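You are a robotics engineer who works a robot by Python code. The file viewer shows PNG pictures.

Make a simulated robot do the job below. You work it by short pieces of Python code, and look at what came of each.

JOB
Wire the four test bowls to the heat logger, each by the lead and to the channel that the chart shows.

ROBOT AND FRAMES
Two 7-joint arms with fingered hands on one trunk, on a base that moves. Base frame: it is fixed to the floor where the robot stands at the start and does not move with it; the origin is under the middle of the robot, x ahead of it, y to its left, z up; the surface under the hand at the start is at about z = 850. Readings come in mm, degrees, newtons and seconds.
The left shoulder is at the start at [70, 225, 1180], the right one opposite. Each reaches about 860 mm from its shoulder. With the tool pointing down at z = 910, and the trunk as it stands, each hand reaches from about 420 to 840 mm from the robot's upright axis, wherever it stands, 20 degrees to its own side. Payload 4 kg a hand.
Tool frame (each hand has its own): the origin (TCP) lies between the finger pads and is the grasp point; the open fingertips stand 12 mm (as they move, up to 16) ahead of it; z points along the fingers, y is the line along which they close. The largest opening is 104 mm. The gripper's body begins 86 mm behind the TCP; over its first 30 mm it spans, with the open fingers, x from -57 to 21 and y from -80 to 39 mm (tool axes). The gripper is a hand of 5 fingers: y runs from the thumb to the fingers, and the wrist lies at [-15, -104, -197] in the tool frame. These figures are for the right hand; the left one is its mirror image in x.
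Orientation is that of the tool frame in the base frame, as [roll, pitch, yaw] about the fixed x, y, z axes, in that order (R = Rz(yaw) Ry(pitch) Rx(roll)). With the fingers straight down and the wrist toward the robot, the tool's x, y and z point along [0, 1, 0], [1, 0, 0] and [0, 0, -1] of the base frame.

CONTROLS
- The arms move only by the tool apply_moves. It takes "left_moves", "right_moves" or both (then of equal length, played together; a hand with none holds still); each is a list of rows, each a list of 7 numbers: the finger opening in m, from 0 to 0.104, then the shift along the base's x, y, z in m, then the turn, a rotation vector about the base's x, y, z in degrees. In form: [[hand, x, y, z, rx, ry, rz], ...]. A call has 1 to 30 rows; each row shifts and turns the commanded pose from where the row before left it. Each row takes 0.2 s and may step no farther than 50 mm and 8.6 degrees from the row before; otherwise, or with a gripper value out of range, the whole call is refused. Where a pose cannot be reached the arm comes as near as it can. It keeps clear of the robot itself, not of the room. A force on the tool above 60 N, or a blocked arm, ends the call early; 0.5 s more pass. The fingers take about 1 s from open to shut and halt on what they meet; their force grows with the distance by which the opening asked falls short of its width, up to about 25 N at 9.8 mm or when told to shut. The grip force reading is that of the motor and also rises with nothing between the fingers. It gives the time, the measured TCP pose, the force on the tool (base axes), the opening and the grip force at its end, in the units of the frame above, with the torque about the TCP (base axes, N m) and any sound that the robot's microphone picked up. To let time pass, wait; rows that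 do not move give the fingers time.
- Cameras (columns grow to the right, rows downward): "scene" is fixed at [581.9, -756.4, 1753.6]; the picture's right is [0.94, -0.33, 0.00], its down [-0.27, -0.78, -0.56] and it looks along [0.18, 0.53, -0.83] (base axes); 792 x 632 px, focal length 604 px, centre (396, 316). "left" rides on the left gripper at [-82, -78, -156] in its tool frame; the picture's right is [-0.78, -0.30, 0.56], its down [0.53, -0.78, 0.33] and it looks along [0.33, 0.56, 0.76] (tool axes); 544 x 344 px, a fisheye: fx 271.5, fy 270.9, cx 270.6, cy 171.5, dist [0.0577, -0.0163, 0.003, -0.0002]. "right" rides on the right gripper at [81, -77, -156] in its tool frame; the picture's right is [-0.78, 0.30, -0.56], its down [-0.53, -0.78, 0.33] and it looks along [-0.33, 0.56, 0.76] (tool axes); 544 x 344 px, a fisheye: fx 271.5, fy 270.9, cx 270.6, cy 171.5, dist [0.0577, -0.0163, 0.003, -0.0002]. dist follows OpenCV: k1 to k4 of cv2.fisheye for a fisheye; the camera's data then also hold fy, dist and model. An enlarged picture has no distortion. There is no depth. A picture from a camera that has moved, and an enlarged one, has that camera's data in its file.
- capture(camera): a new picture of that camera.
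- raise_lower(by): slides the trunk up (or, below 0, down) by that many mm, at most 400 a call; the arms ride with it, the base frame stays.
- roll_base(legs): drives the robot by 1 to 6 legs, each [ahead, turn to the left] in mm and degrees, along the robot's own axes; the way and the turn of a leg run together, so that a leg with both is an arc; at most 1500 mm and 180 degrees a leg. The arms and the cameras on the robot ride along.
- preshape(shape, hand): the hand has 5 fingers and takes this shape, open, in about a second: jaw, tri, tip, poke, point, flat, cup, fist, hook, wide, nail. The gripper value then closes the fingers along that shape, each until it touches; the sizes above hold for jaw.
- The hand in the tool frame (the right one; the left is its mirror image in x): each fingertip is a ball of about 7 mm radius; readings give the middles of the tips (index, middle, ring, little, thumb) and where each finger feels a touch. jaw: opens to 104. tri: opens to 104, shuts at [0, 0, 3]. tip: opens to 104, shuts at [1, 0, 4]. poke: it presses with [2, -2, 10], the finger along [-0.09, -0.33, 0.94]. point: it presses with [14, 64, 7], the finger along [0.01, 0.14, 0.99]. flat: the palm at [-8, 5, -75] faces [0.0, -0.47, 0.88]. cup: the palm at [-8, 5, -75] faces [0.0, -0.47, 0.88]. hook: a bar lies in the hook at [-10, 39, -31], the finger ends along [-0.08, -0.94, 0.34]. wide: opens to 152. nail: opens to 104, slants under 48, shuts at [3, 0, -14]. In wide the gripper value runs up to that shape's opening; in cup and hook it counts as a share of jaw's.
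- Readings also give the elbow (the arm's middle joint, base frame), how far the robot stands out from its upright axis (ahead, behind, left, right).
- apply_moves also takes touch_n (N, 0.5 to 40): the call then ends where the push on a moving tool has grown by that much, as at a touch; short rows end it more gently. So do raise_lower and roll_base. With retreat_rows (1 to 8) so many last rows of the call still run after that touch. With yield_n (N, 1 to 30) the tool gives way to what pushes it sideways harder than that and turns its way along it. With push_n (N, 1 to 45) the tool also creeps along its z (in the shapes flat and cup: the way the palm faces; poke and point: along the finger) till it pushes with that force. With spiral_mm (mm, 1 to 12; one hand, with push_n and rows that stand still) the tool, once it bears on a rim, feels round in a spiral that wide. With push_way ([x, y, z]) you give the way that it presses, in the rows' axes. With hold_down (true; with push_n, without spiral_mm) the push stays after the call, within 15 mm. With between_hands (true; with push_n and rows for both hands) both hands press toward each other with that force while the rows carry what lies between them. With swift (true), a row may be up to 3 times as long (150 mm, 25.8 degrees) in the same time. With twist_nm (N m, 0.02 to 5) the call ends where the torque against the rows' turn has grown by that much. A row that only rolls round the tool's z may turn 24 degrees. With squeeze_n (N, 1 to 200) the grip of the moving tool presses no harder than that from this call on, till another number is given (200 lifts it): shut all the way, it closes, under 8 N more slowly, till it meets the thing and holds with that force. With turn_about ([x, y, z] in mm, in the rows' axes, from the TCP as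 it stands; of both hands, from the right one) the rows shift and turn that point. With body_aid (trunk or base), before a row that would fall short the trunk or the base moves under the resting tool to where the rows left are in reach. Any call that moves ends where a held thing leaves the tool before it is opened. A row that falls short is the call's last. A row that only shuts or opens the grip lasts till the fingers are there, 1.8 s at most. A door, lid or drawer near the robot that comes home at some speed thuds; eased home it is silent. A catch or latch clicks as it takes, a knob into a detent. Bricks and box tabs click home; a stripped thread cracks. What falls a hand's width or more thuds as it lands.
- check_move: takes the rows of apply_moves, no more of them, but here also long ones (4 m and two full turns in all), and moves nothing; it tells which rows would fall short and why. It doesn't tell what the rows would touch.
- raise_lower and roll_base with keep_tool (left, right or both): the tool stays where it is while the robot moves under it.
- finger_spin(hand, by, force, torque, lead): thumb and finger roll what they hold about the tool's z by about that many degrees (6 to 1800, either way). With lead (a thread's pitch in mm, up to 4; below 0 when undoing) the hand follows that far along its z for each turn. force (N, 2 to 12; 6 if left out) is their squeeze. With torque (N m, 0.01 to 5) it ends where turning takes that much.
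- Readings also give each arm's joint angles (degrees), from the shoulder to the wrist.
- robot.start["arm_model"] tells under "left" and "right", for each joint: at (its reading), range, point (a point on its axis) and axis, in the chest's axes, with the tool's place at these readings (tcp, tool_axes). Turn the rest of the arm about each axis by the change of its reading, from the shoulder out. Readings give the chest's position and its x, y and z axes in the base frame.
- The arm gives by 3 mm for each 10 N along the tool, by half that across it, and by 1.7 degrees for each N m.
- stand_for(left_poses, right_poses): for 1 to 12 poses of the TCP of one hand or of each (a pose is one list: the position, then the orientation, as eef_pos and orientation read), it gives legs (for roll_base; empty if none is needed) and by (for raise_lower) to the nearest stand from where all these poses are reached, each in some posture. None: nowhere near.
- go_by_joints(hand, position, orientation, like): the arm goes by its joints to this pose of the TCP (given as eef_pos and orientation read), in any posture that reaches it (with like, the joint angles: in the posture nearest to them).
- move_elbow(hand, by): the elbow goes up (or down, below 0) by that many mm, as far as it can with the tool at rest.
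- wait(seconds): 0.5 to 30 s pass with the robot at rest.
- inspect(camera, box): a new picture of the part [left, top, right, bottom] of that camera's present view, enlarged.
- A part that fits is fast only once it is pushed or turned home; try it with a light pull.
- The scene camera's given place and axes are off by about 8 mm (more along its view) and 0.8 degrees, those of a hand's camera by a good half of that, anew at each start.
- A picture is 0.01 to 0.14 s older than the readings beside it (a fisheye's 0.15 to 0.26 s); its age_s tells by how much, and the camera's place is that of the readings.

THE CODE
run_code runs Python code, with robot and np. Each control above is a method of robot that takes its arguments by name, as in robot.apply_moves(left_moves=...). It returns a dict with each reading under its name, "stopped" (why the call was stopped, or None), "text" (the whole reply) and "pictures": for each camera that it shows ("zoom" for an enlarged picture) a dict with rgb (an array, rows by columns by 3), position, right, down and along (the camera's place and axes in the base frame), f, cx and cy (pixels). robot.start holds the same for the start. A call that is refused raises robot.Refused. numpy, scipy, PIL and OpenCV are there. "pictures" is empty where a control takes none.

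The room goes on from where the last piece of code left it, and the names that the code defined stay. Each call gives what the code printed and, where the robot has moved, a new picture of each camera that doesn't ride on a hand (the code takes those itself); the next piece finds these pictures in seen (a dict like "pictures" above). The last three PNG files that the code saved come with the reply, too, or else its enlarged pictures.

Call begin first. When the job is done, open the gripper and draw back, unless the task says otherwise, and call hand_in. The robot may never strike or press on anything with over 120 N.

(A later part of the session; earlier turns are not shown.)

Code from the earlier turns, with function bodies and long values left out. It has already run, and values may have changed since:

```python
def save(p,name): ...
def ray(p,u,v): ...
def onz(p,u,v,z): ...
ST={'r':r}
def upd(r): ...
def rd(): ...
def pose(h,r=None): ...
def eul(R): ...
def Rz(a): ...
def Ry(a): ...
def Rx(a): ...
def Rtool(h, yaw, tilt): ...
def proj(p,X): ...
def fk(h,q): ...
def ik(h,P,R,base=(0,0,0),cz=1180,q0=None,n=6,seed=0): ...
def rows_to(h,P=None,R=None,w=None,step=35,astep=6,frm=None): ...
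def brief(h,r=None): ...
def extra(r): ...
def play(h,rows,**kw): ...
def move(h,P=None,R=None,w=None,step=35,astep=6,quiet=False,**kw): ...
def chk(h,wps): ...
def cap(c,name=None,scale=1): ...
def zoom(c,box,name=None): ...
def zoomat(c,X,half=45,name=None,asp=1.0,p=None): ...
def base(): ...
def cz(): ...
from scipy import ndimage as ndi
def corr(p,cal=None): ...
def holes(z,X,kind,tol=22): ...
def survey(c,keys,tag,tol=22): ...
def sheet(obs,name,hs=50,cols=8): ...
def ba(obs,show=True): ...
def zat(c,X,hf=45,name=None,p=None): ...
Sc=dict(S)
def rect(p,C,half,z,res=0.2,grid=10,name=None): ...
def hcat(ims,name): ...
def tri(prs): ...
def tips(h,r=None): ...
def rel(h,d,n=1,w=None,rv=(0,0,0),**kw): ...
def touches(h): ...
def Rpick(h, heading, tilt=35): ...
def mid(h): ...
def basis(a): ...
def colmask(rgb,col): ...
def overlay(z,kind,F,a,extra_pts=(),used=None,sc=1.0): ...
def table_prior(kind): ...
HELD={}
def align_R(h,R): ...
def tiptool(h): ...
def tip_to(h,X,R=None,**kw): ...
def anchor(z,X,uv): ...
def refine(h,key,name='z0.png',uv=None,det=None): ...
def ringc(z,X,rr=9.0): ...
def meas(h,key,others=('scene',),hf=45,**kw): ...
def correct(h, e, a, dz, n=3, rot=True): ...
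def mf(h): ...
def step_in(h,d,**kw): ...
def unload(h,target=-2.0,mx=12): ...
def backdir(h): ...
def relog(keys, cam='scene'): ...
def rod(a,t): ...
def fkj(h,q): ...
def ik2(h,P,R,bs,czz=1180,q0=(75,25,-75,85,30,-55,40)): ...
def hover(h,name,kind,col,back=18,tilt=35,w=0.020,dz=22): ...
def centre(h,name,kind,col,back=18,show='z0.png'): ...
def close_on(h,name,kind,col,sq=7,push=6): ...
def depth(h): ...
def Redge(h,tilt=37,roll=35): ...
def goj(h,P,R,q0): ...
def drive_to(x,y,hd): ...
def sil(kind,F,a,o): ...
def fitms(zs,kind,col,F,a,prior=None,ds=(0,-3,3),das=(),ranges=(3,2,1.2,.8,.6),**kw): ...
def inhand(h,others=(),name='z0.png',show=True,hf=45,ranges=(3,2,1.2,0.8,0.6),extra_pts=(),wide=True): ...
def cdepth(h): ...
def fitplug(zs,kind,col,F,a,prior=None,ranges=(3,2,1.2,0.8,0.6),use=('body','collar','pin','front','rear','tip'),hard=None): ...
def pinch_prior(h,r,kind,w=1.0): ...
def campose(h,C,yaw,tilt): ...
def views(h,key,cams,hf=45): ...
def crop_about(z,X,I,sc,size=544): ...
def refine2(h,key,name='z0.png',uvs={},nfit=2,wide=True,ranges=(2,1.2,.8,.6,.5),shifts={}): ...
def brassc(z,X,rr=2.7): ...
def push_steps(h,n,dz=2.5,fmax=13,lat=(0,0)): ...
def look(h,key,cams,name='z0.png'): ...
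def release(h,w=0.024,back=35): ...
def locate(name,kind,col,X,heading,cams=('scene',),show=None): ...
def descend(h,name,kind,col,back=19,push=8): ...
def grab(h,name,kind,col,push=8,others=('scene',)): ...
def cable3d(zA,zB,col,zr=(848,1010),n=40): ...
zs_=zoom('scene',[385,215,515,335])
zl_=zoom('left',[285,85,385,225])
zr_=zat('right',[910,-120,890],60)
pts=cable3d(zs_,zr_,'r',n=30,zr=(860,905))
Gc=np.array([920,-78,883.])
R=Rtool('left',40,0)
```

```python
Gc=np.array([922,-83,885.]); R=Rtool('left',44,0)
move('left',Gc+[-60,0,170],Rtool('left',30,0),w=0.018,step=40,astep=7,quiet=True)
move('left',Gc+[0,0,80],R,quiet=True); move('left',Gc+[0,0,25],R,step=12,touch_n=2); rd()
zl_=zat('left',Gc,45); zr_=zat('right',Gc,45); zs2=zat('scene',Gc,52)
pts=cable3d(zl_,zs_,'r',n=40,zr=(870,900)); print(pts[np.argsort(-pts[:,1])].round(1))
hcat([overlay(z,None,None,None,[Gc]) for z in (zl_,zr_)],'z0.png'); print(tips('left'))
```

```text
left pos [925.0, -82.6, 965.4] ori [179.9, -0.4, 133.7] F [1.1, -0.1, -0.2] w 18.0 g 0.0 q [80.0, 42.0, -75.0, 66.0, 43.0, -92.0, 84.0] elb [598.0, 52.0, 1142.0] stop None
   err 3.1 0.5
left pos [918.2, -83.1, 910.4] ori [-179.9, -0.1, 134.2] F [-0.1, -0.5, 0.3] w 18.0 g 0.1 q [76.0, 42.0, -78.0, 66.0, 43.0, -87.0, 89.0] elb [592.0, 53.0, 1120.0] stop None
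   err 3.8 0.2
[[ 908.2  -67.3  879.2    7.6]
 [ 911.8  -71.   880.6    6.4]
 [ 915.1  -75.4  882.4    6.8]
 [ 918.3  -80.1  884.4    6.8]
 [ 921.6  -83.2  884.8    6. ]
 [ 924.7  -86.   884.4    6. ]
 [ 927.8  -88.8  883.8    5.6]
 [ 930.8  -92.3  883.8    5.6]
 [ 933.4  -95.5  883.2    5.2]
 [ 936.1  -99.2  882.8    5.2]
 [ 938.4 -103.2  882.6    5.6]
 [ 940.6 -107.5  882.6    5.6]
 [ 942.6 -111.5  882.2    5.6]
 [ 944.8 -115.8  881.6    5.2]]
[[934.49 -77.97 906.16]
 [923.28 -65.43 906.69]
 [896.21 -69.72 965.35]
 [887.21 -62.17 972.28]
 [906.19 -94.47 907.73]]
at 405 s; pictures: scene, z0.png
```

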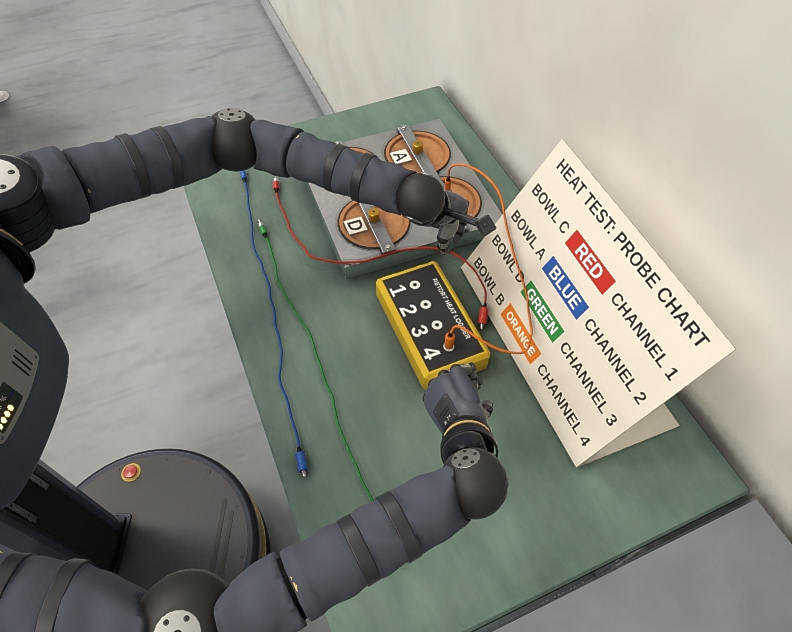

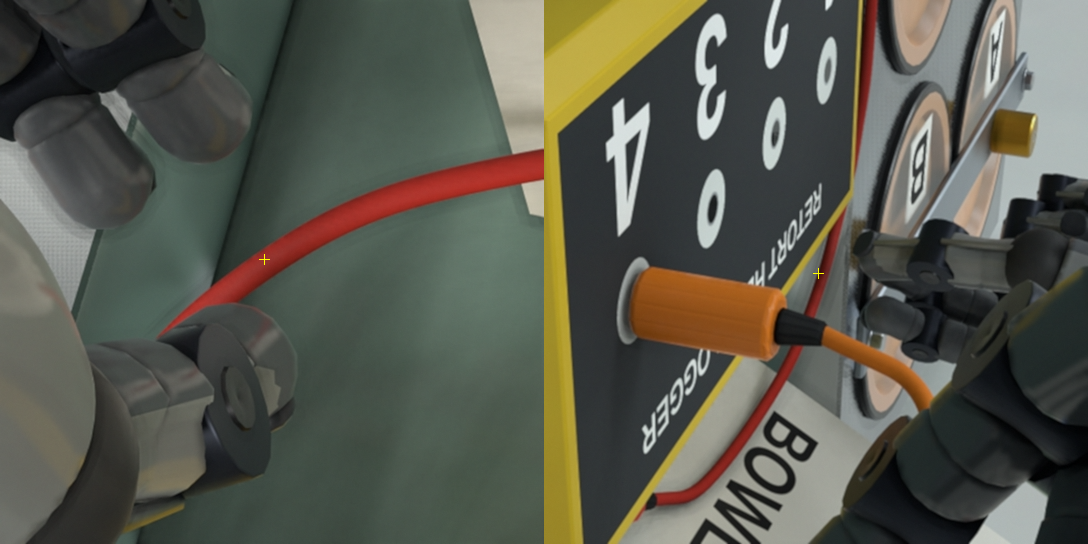

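```python
Gc=np.array([924.5,-86,884.8])
move('left',Gc+[0,0,10],None,step=5,touch_n=2,quiet=True); rd()
move('left',Gc,None,step=3,touch_n=2); rd(); print(touches('left'))
za_=zat('left',Gc,45)
rel('left',(0,0,0),n=4,w=0.0,squeeze_n=14); brief('left'); print(touches('left'))
rel('left',(0,0,15),n=3); brief('left'); print(touches('left'))
zb_=zat('left',pose('left')[0],45); hcat([za_,zb_],'z0.png')
```

```text
left pos [923.8, -85.8, 884.2] ori [-179.9, -0.2, 134.2] F [0.0, 0.5, 0.0] w 18.0 g 0.1 q [74.0, 40.0, -78.0, 62.0, 42.0, -84.0, 89.0] elb [596.0, 41.0, 1111.0] stop None
   err 0.9 0
{}
left pos [924.0, -85.7, 884.4] ori [-179.9, -0.1, 134.2] F [0.04, 0.03, -0.15] w 0.0 g 13.4 q [74.0, 40.0, -78.0, 62.0, 42.0, -84.0, 89.0] elb [594.0, 40.0, 1111.0] stop None
{}
left pos [924.3, -87.0, 898.6] ori [-179.9, -0.1, 134.2] F [0.4, -1.4, -0.4] w 0.0 g 14.2 q [75.0, 40.0, -78.0, 63.0, 42.0, -85.0, 88.0] elb [596.0, 44.0, 1113.0] stop None
{}
at 412 s; pictures: scene, z0.png
```

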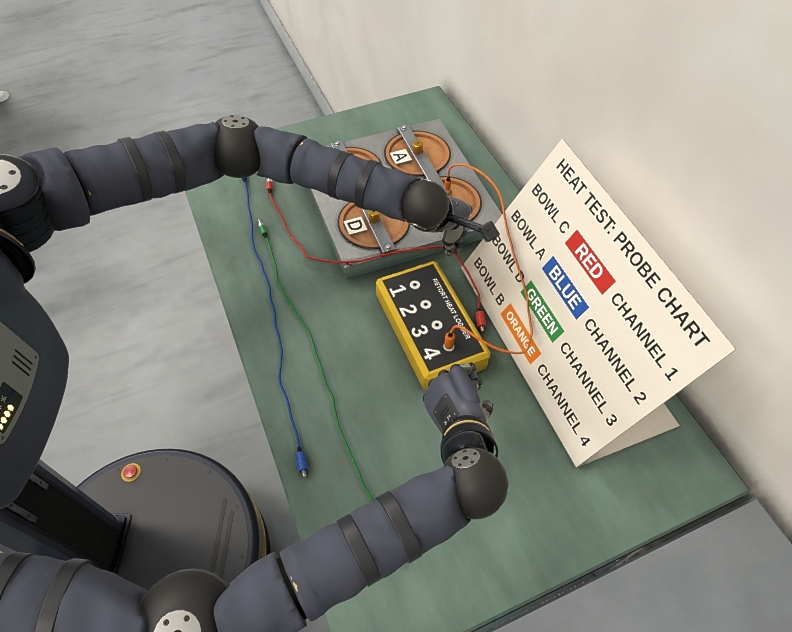

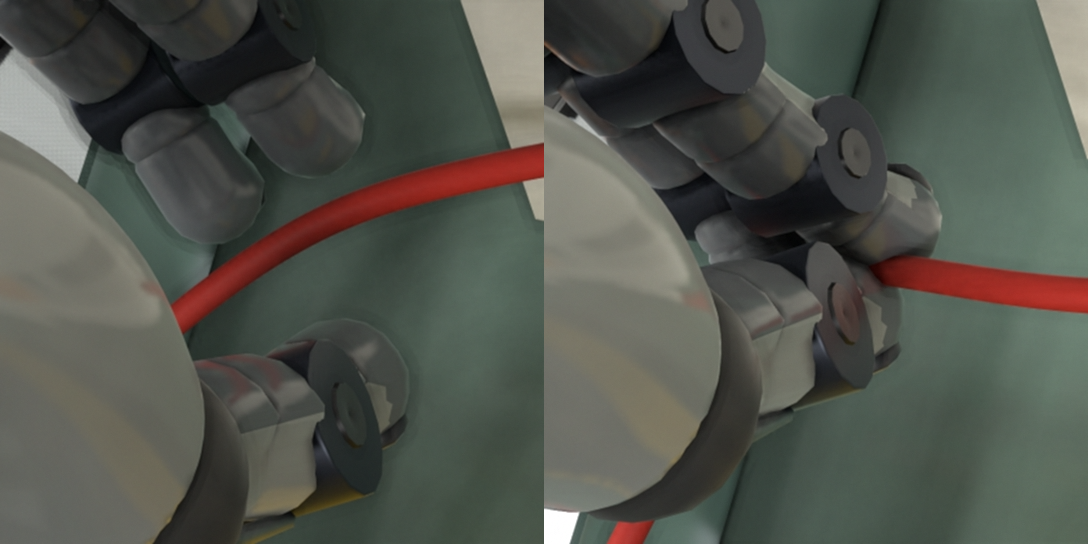

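```python
move('left',(912,-105,980),Rtool('left',35,0),step=10,astep=3,quiet=True); rd()
za_=zat('left',pose('left')[0],50); cap('right','right.png',2)
save(za_,'z0.png')
```

```text
at 415 s; pictures: scene, right.png, z0.png
```

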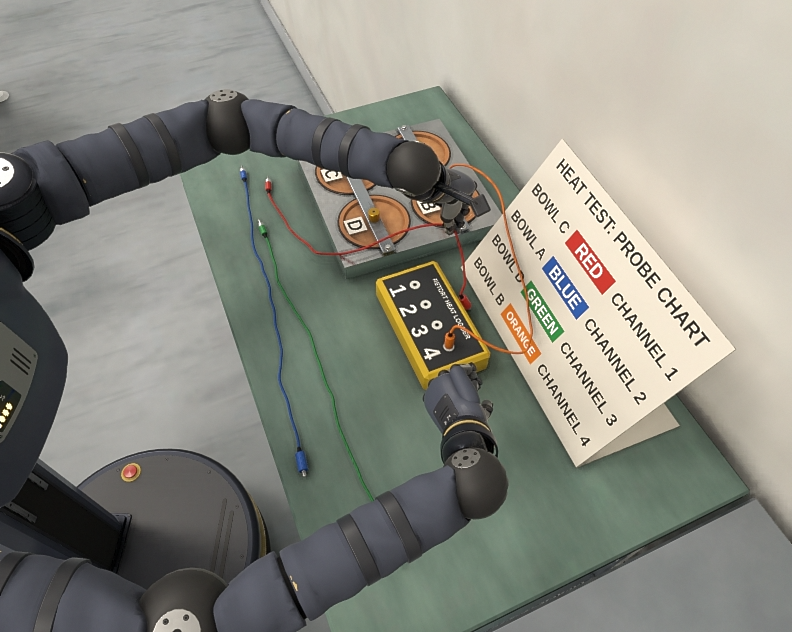

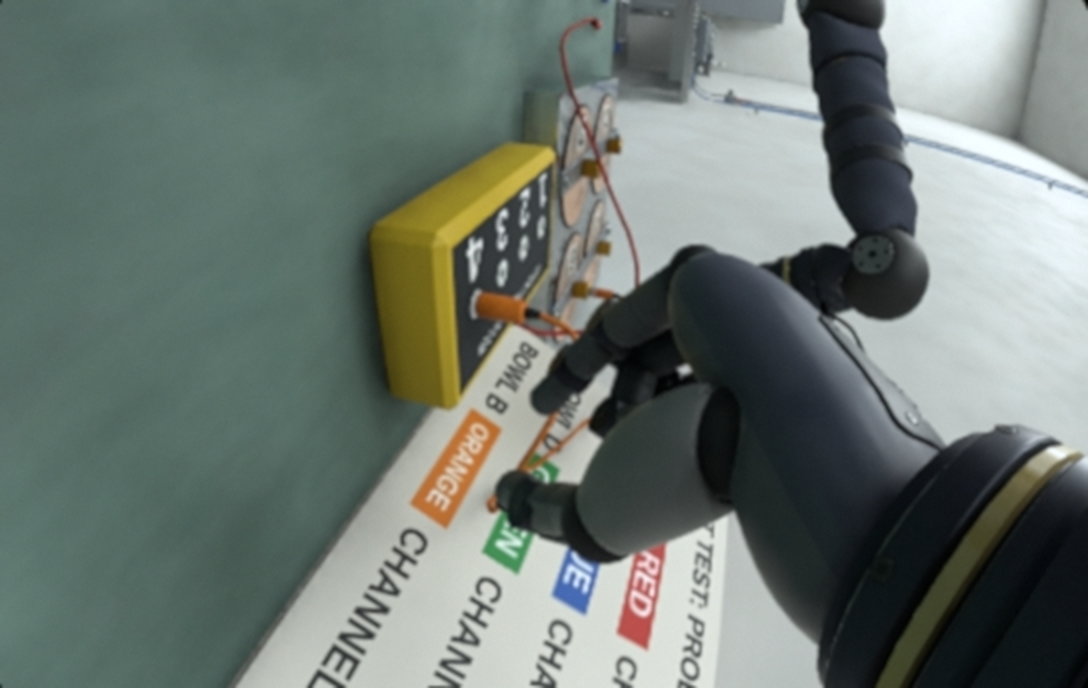

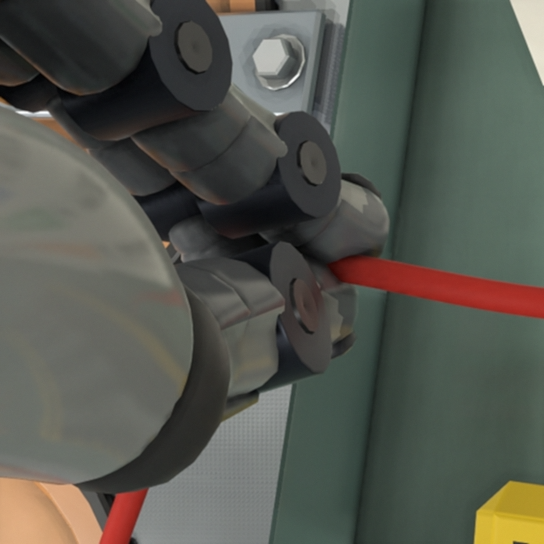

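```python
chk('left',[((905,-120,1060),Rtool('left',25,20)),((885,-115,1130),Rtool('left',15,35)),((740,-130,1140),Rtool('left',0,40))])
move('left',(905,-120,1060),Rtool('left',25,20),step=10,astep=3,quiet=True)
move('left',(885,-115,1130),Rtool('left',15,35),step=8,astep=3,quiet=True); upd(robot.wait(seconds=1.5))
cap('right','right.png',2); cap('left','left.png',2)
```

```text
CHECK every row is in reach
left fingertips at the last pose, as now bent (base frame): [[738.0, -135.0, 1133.0], [739.0, -122.0, 1142.0], [734.0, -152.0, 1207.0], [733.0, -146.0, 1218.0], [732.0, -127.0, 1139.0]]
at 422 s; pictures: scene, right.png, left.png
```

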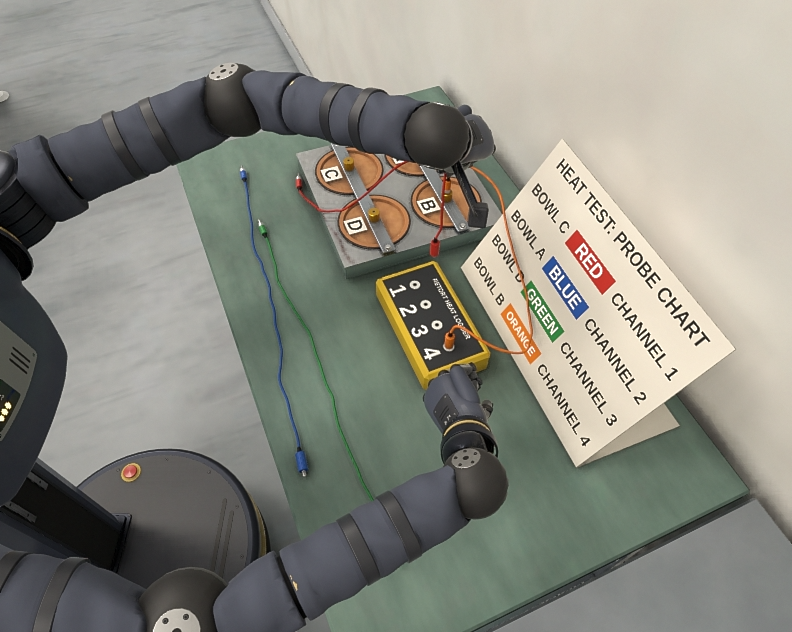

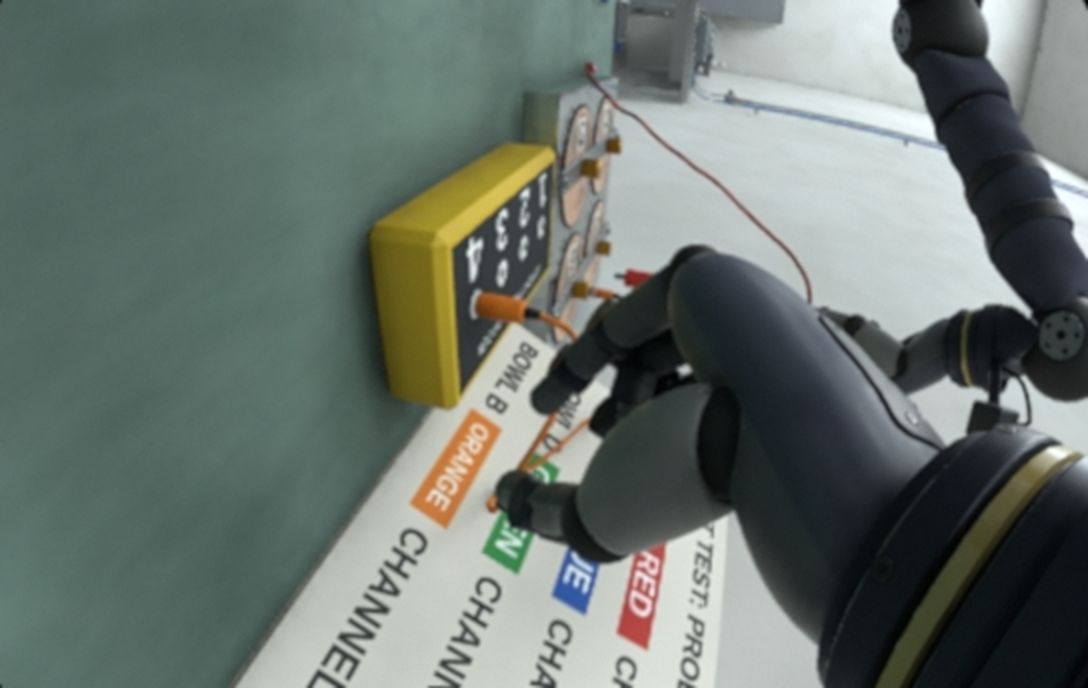

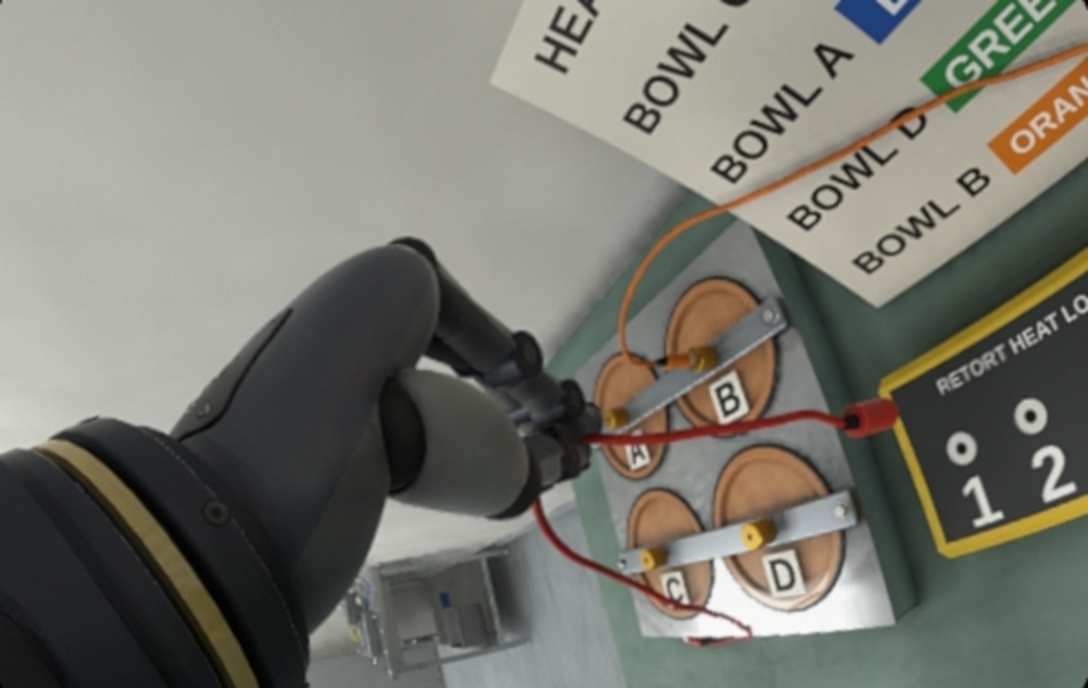

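```python
wp=[((760,-130,1150),Rtool('left',5,35)),((640,-140,1170),Rtool('left',-10,35)),((560,-140,1185),Rtool('left',-15,30))]
t=chk('left',wp)
if 'every row' in t:
    for P,R in wp: move('left',P,R,step=10,astep=3,quiet=True)
    upd(robot.wait(seconds=1.5)); brief('left'); cap('right','right.png',2)
```

```text
CHECK every row is in reach
left fingertips at the last pose, as now bent (base frame): [[556.0, -145.0, 1177.0], [561.0, -131.0, 1184.0], [551.0, -148.0, 1252.0], [552.0, -140.0, 1263.0], [552.0, -136.0, 1181.0]]
left pos [559.4, -144.2, 1184.4] ori [-179.8, -29.8, 74.9] F [-0.3, -0.1, -0.3] w 0.0 g 13.5 q [149.0, 45.0, -106.0, 136.0, 97.0, -105.0, 73.0] elb [484.0, 108.0, 1388.0] stop None
   err 4.3 0.3
left pos [560.2, -143.3, 1185.0] ori [-179.7, -29.8, 74.9] F [0.15, 0.23, -0.36] w 0.0 g 14.7 q [149.0, 45.0, -107.0, 136.0, 98.0, -105.0, 73.0] elb [484.0, 108.0, 1388.0] stop None
at 434 s; pictures: scene, right.png
```

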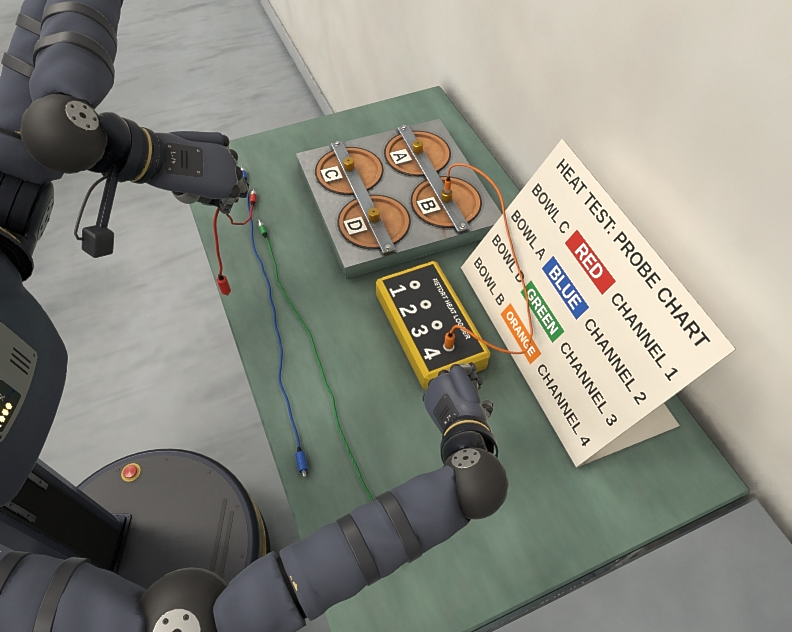

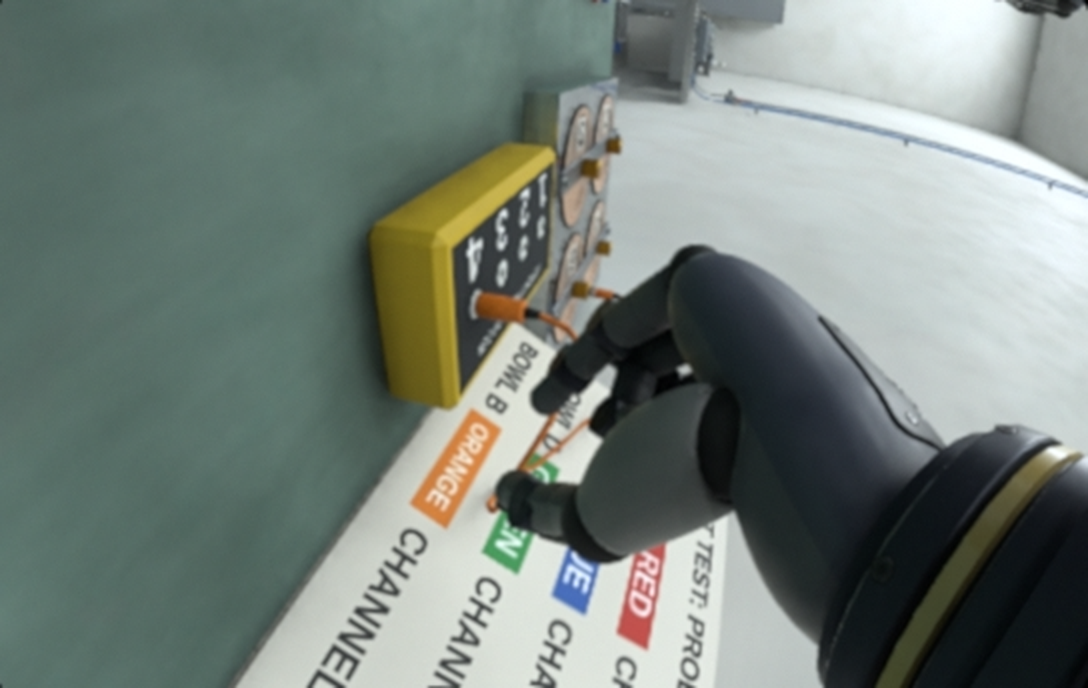

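```python
wp=[((640,-160,1160),Rtool('left',-25,30)),((715,-175,1135),Rtool('left',-35,30))]
for P,R in wp: move('left',P,R,step=10,astep=3,quiet=True)
Rg=Rtool('right',95,48)
chk('right',[((700,-400,1000),Rtool('right',100,48)),((640,-215,960),Rg),((720,-195,960),Rg),((830,-148,925),Rg)])
move('right',(700,-400,1000),Rtool('right',100,48),w=0.034,quiet=True)
upd(robot.wait(seconds=2)); brief('left')
pr=cap('right','right.png',2); pl=cap('left','left.png',2)
```

```text
CHECK right hand would fall short: row 4 (row 4: the arm would meet the robot's body; short by 4.0 mm and 0.0 degrees; the last pose is in reach with the trunk moved by -50.0 mm; with body_aid the robot looks for a place from which the rows are in reach)
right fingertips at the last pose, as now bent (base frame): [[831.0, -128.0, 923.0], [801.0, -153.0, 964.0], [805.0, -156.0, 982.0], [808.0, -157.0, 994.0], [833.0, -168.0, 924.0]]
left pos [712.6, -174.2, 1133.9] ori [179.7, -30.3, 55.2] F [-0.11, -0.16, 0.05] w 0.0 g 13.5 q [134.0, 52.0, -115.0, 122.0, 71.0, -81.0, 44.0] elb [527.0, 124.0, 1325.0] stop None
at 443 s; pictures: scene, right.png, left.png
```

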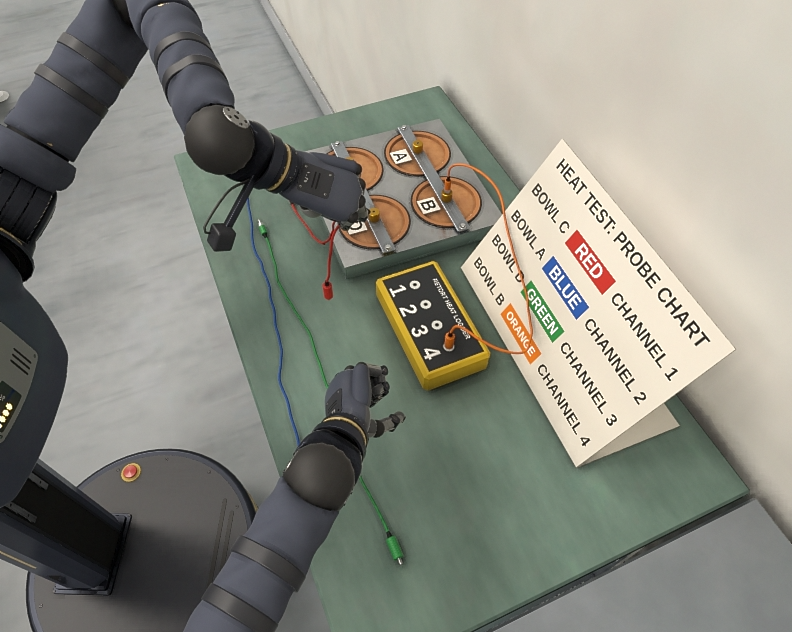

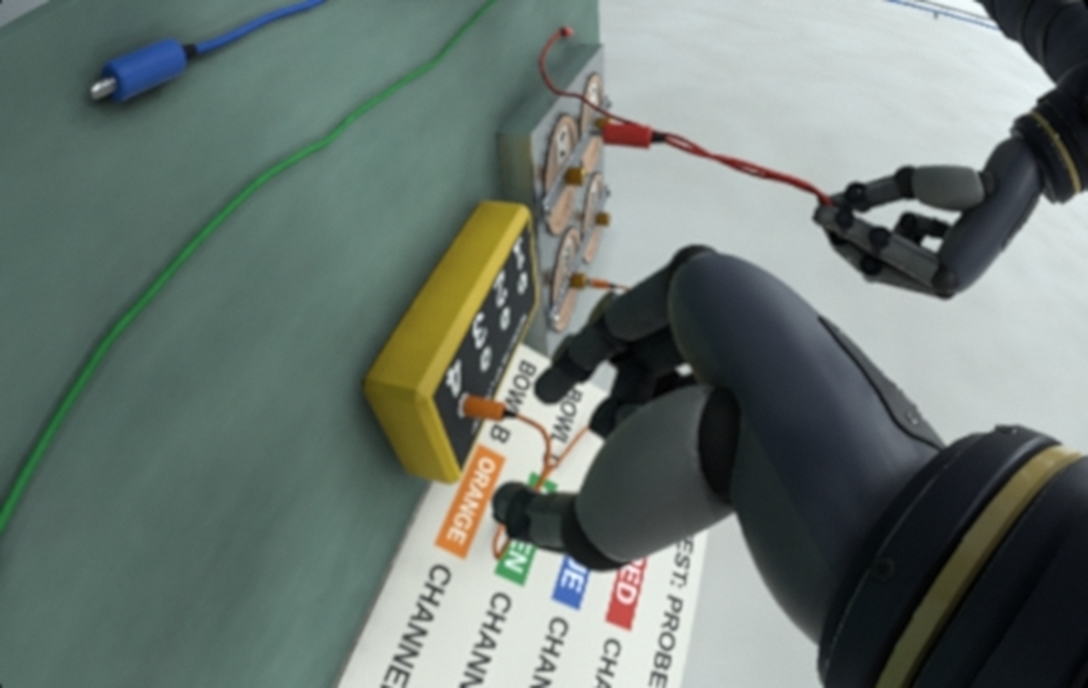

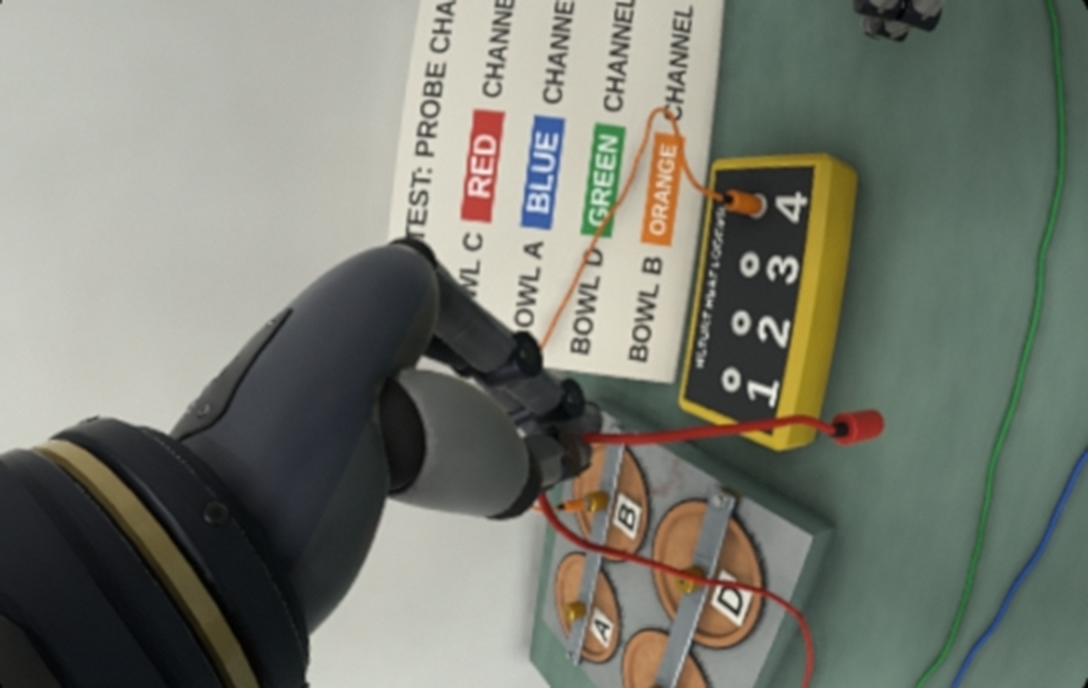

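```python
X,e=tri([(pr,314,67),(pl,430,213),(Sc,327,291)]); print(X,e)
def hang(X,cams,a=(0,0,-1),kind='plug',col='r',F=None):
    zs=[zat(c,X,52 if c=='scene' else 45) for c in cams]; a=np.array(a,float)
    F,a,used=fitms(zs,kind,col,X+15*a if F is None else F,a,ranges=(5,3,2,1.2,.8,.6)); print('F',F,'a',a,[int(u.sum()) for u in used])
    hcat([crop_about(z,F-12*a,overlay(z,kind,F,a,(),u),1,400) for z,u in zip(zs,used)],'z0.png'); return F,a
F,a=hang(X,['right','scene','left'])
upd(robot.wait(seconds=0.7)); F,a=hang(F-15*a,['right','scene','left'],a)
```

```text
[ 670.34 -182.46  993.54] [0.73, 0.59, 1.0]
F [ 671.18 -181.27  978.11] a [-0.06 -0.03 -1.  ] [35, 23, 40]
F [ 671.07 -181.36  978.11] a [-0.06 -0.03 -1.  ] [32, 21, 41]
at 444 s; pictures: scene, z0.png
```

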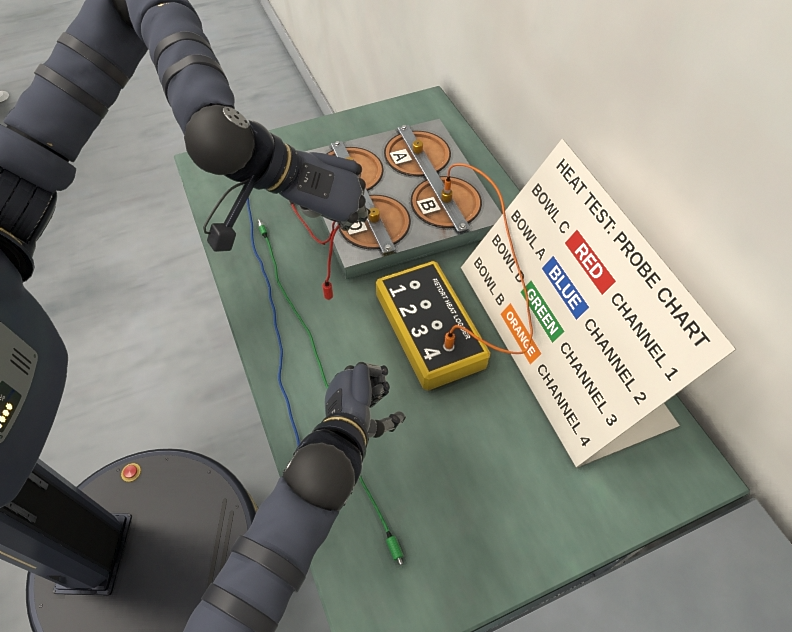

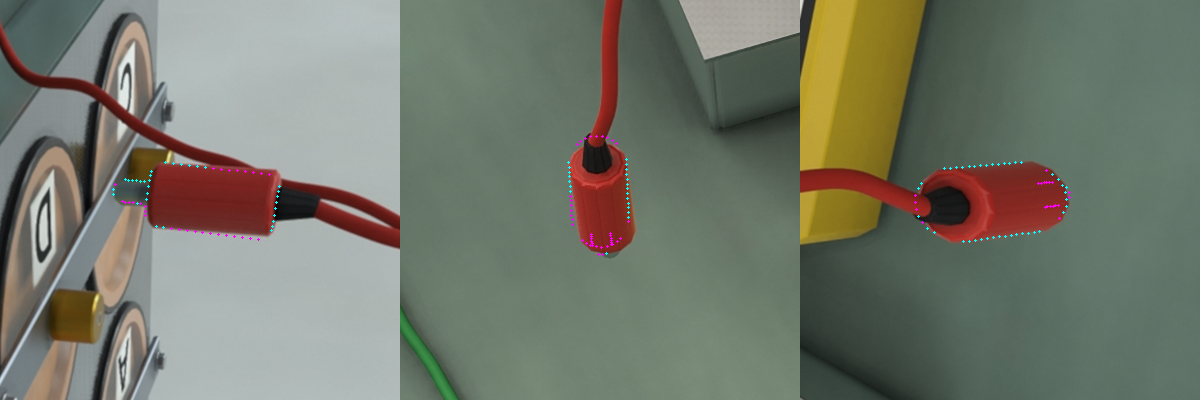

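```python
Rg=Rtool('right',95,52); G=F-19*a; fw=Rg[:,2].copy(); fw[2]=0; fw/=np.linalg.norm(fw)
chk('right',[(G-60*fw+[0,-100,0],Rg),(G-60*fw,Rg),(G,Rg)])
move('right',G-60*fw+[0,-100,0],Rg,quiet=True); move('right',G-60*fw,Rg,step=25,quiet=True); move('right',G-20*fw,Rg,step=12); rd()
F,a=hang(F-15*a,['right','scene'],a); p,R=pose('right'); print('in tool',R.T@(F-19*a-p))
```

```text
CHECK every row is in reach
right fingertips at the last pose, as now bent (base frame): [[672.0, -158.0, 994.0], [639.0, -188.0, 1033.0], [643.0, -192.0, 1051.0], [645.0, -193.0, 1063.0], [675.0, -207.0, 995.0]]
right pos [654.9, -182.6, 996.6] ori [-179.9, 52.0, -174.8] F [0.6, 0.7, 0.7] w 32.1 g 0.0 q [78.0, 5.0, -87.0, 104.0, 40.0, -44.0, -20.0] elb [435.0, -599.0, 1110.0] stop None
   err 2.6 0.1
F [ 671.07 -183.24  977.93] a [-0.06 -0.03 -1.  ] [41, 28]
in tool [-10.91  -1.51  13.82]
at 449 s; pictures: scene, z0.png
```

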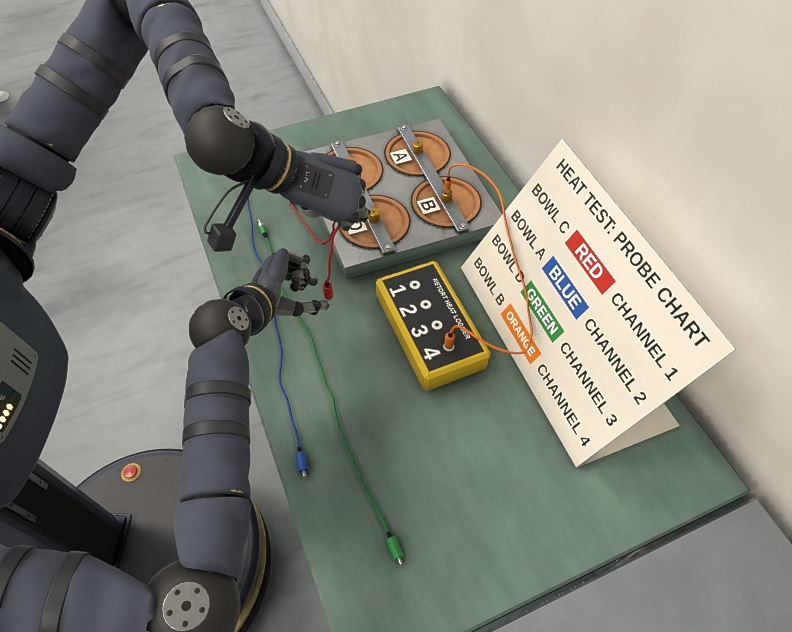

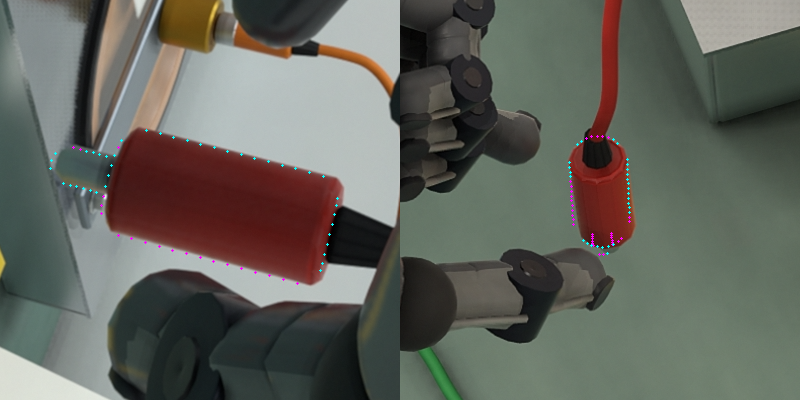

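```python
d=(F-19*a-p)-R@np.array([0.3,0,2.0]); rel('right',d,n=5); rel('right',(0,0,0),n=2,w=0.024); rd()
F,a=hang(F-15*a,['right','scene','left'],a); p,R=pose('right'); print('in tool',R.T@(F-19*a-p),ST['r']['right_fingertips'])
hcat([zat('right',F-15*a,45),zat('scene',F-15*a,52).copy(),zat('left',F-15*a,45)],'z1.png')
```

```text
F [ 674.13 -179.96  977.94] a [ 0.05  0.03 -1.  ] [34, 19, 5]
in tool [-0.51  1.89  3.57] [[-0.6, 19.1, 4.3], [-7.3, -4.2, -46.7], [-24.8, -6.8, -56.3], [-35.3, -8.2, -61.6], [0.7, -19.4, 2.5]]
at 452 s; pictures: scene, z0.png, z1.png
```

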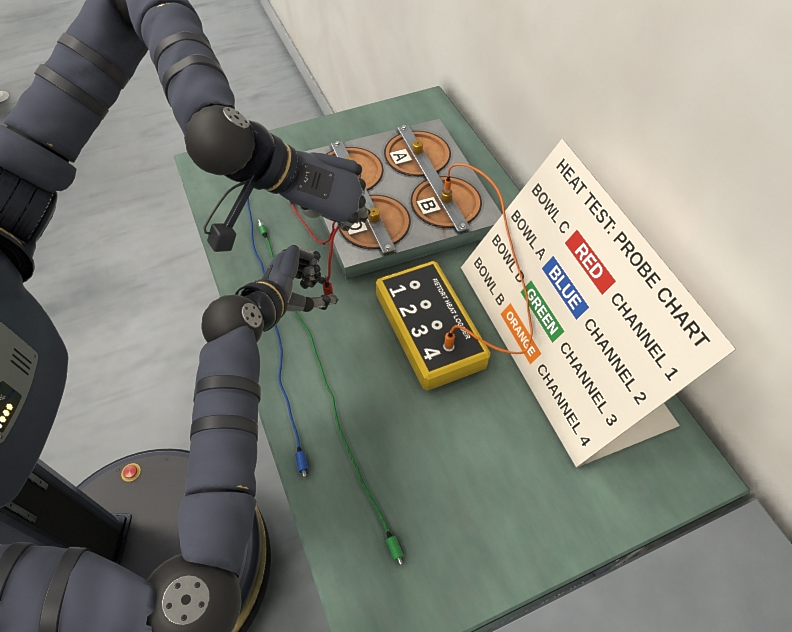

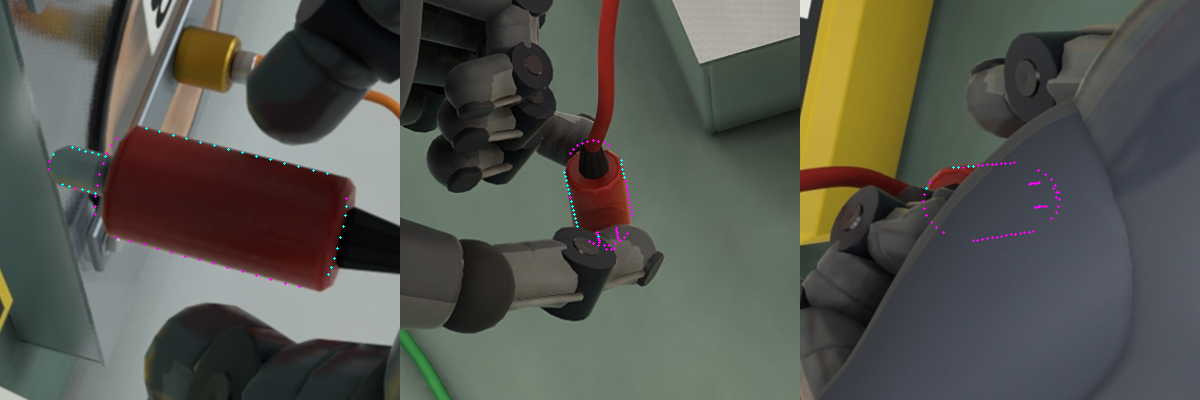

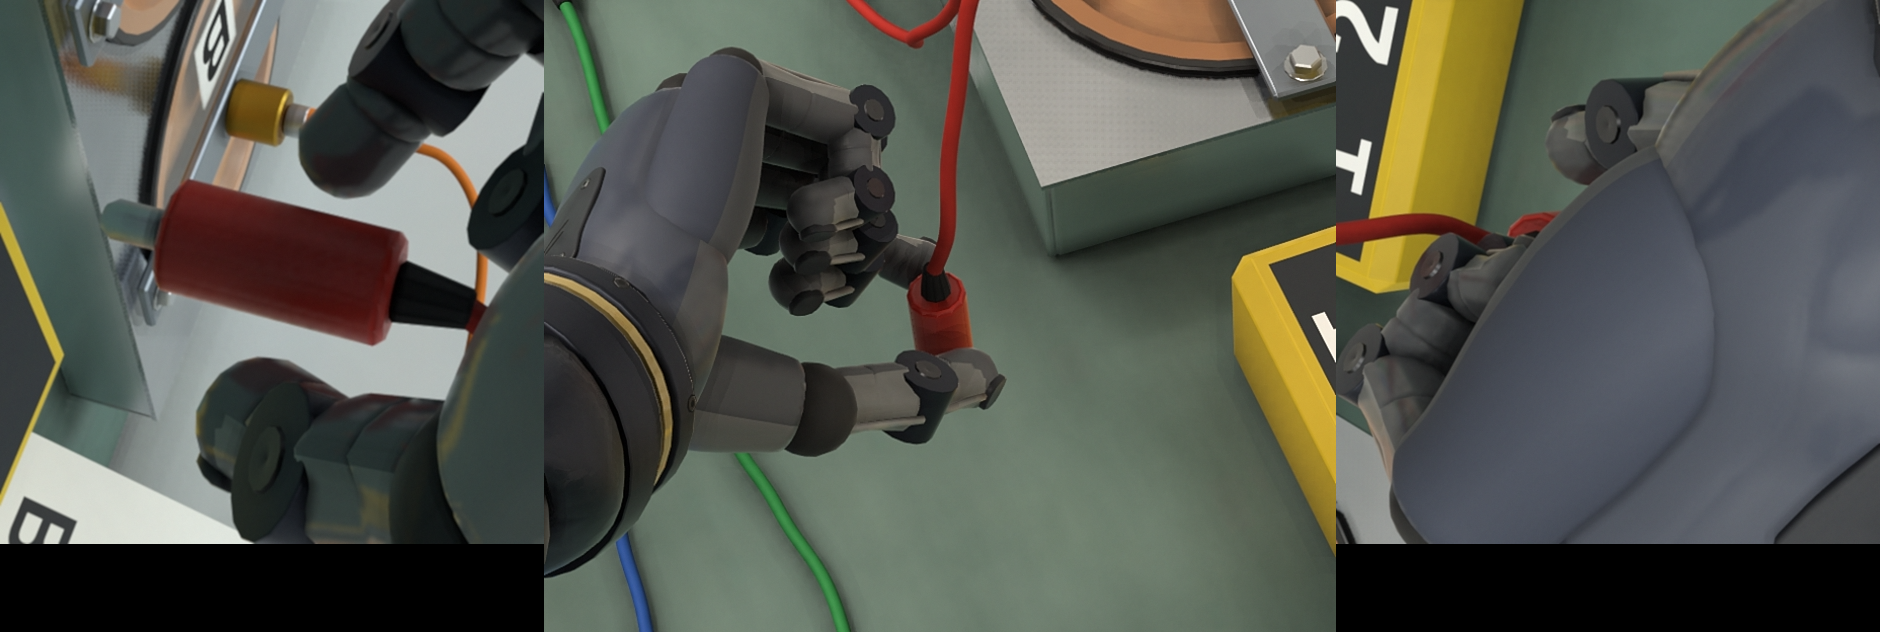

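```python
p,R=pose('right'); HELD['right']=dict(kind='plug',col='r',F=R.T@(np.array([673,-182,978.])-p),a=R.T@np.array([0.02,0,-1]))
rel('right',(0,0,0),n=4,w=0.0,squeeze_n=7); cdepth('right')
rel('right',(0,0,0),n=3,squeeze_n=18); cdepth('right'); rd(); brief('right')
inhand('right',['scene'])
```

```text
contacts [[1.1, 6.0, 4.6], None, None, None, [-0.6, -9.2, 2.1]] [2.9, 2.0] g 6.9 w 7.4
contacts [[1.1, 5.8, 4.5], None, None, None, [0.1, -8.9, 3.1]] [2.8, 2.3] g 17.9 w 7.3
right pos [670.3, -182.6, 998.7] ori [179.9, 52.0, -174.9] F [-0.18, 0.14, -0.21] w 7.3 g 17.9 q [79.0, 5.0, -87.0, 101.0, 43.0, -42.0, -22.0] elb [439.0, -596.0, 1115.0] stop None
in hand F [13.25 -0.24 15.91] a [ 0.77 -0.    0.64] tilt 39.6 | world tip [ 674.93 -182.41  969.27] a [ 0.03  0.   -1.  ] [39, 18]
depth of axis beyond TCP 3.83 grip from front 18.2
at 455 s; pictures: scene, z0.png
```

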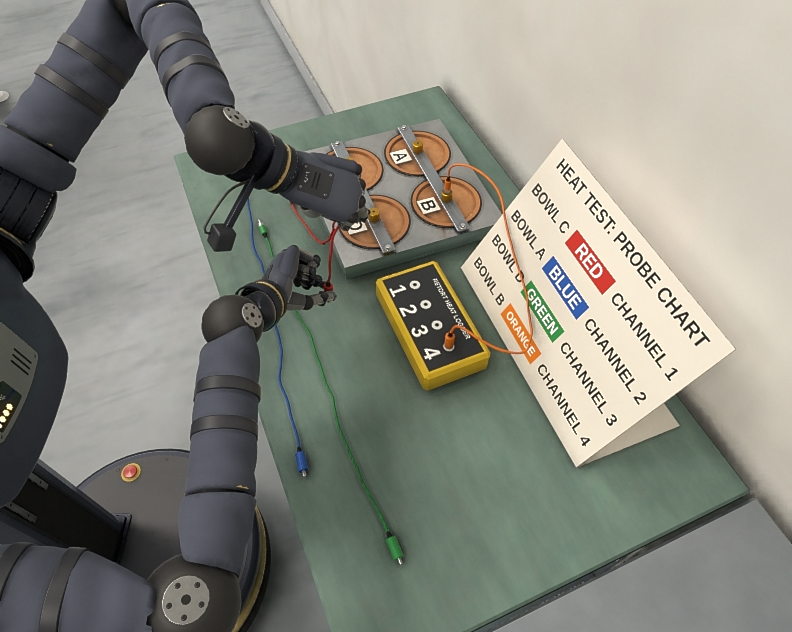

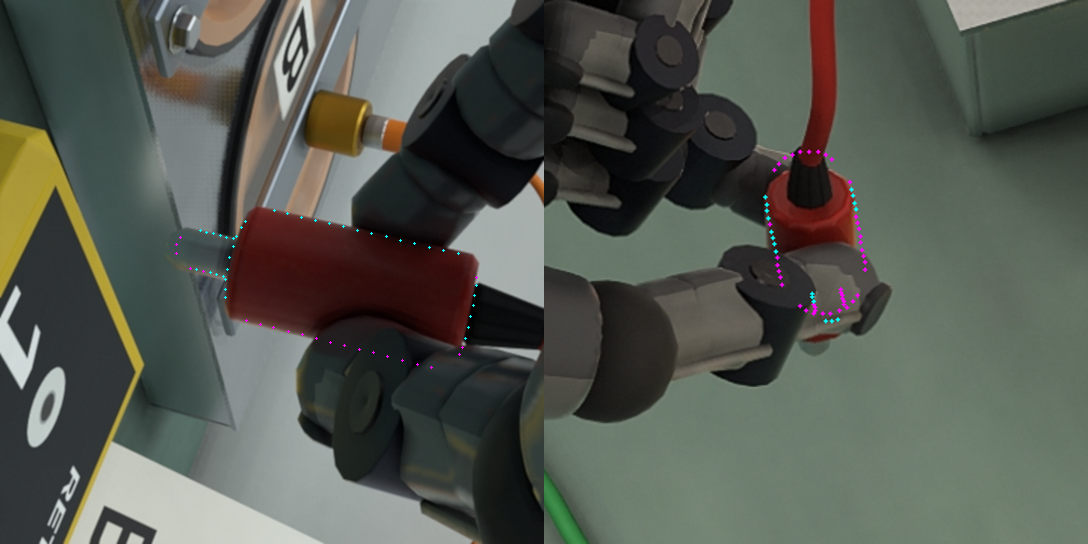

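```python
rel('right',(0,0,0),n=2,squeeze_n=200); cdepth('right')
move('left',(712,-120,1110),Rtool('left',-35,15),step=12,astep=3,quiet=True)
move('left',(700,-75,1040),Rtool('left',-30,-10),step=12,astep=3,quiet=True); cdepth('right')
rel('left',(0,0,0),n=3,w=0.03)
rel('left',(-10,30,70),n=5); rd(); cdepth('right')
move('left',(640,150,1130),Rtool('left',-30,10),quiet=True); rd()
```

```text
contacts [[1.7, 6.1, 3.0], None, None, None, [0.1, -8.5, 3.6]] [1.2, 2.7] g 25.2 w 6.6
contacts [[0.8, 5.3, 4.2], None, None, None, [-0.6, -8.4, 3.1]] [2.7, 2.8] g 24.8 w 6.1
contacts [[0.5, 6.2, 4.0], None, None, None, [1.2, -8.8, 2.2]] [2.8, 0.9] g 24.8 w 6.1
left pos [638.7, 152.6, 1132.1] ori [179.6, -9.6, 60.0] F [-0.1, -0.3, 0.0] w 32.2 g 0.0 q [140.0, 111.0, -95.0, 114.0, 88.0, -98.0, -11.0] elb [334.0, 262.0, 1106.0] stop None
   err 3.6 0.6
at 466 s; pictures: scene
```

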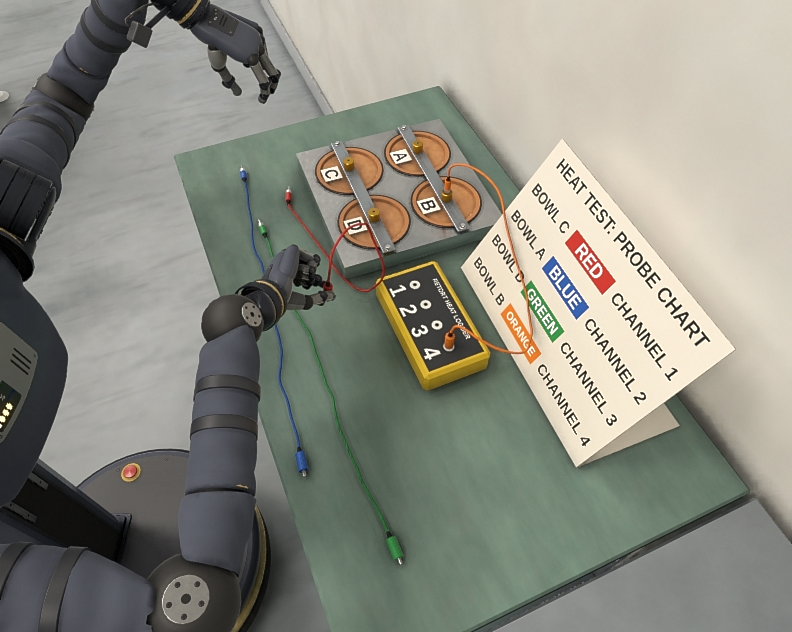

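```python
for hdg in (-5,5,15):
    bs=(*base()[:2],hdg); print(hdg,[round(ik2('right',P,Rtool('right',y,52),bs,cz(),q0=ST['r']['right_joint angles'])[0]) for P,y in [((830,-148,920),95),((830,-148,920),60),((830,-148,920),40),((670,-182,998),95)]],
      [(round(ik2('left',*campose('left',C,y,50),bs,cz(),q0=(75,25,-75,85,60,-55,-60))[0])) for C,y in [((640,130,1030),-105),((700,170,1040),-120)]])
r=upd(robot.roll_base(legs=[[0,24]],keep_tool='right')); extra(r); print(base(),r['stopped']); brief('right'); brief('left'); cdepth('right')
```

```text
-5 [28, 15, 2, 30] [48, 41]
5 [44, 30, 18, 22] [54, 38]
15 [53, 44, 29, 13] [55, 33]
(146.6, -243.6, 3.9) None
right pos [670.9, -187.3, 999.9] ori [-179.6, 51.8, -175.2] F [-0.5, 0.0, -0.4] w 5.3 g 25.7 q [73.0, 33.0, -81.0, 122.0, 32.0, -55.0, -10.0] elb [516.0, -612.0, 1104.0] stop None
left pos [439.9, 314.8, 1132.1] ori [179.8, -9.5, 83.5] F [0.7, -1.1, 0.3] w 32.2 g 0.1 q [141.0, 111.0, -95.0, 114.0, 87.0, -98.0, -10.0] elb [118.0, 296.0, 1105.0] stop None
contacts [[0.5, 7.4, 3.9], None, None, None, [1.4, -8.4, 3.6]] [2.7, 1.9] g 25.7 w 5.3
at 471 s; pictures: scene
```

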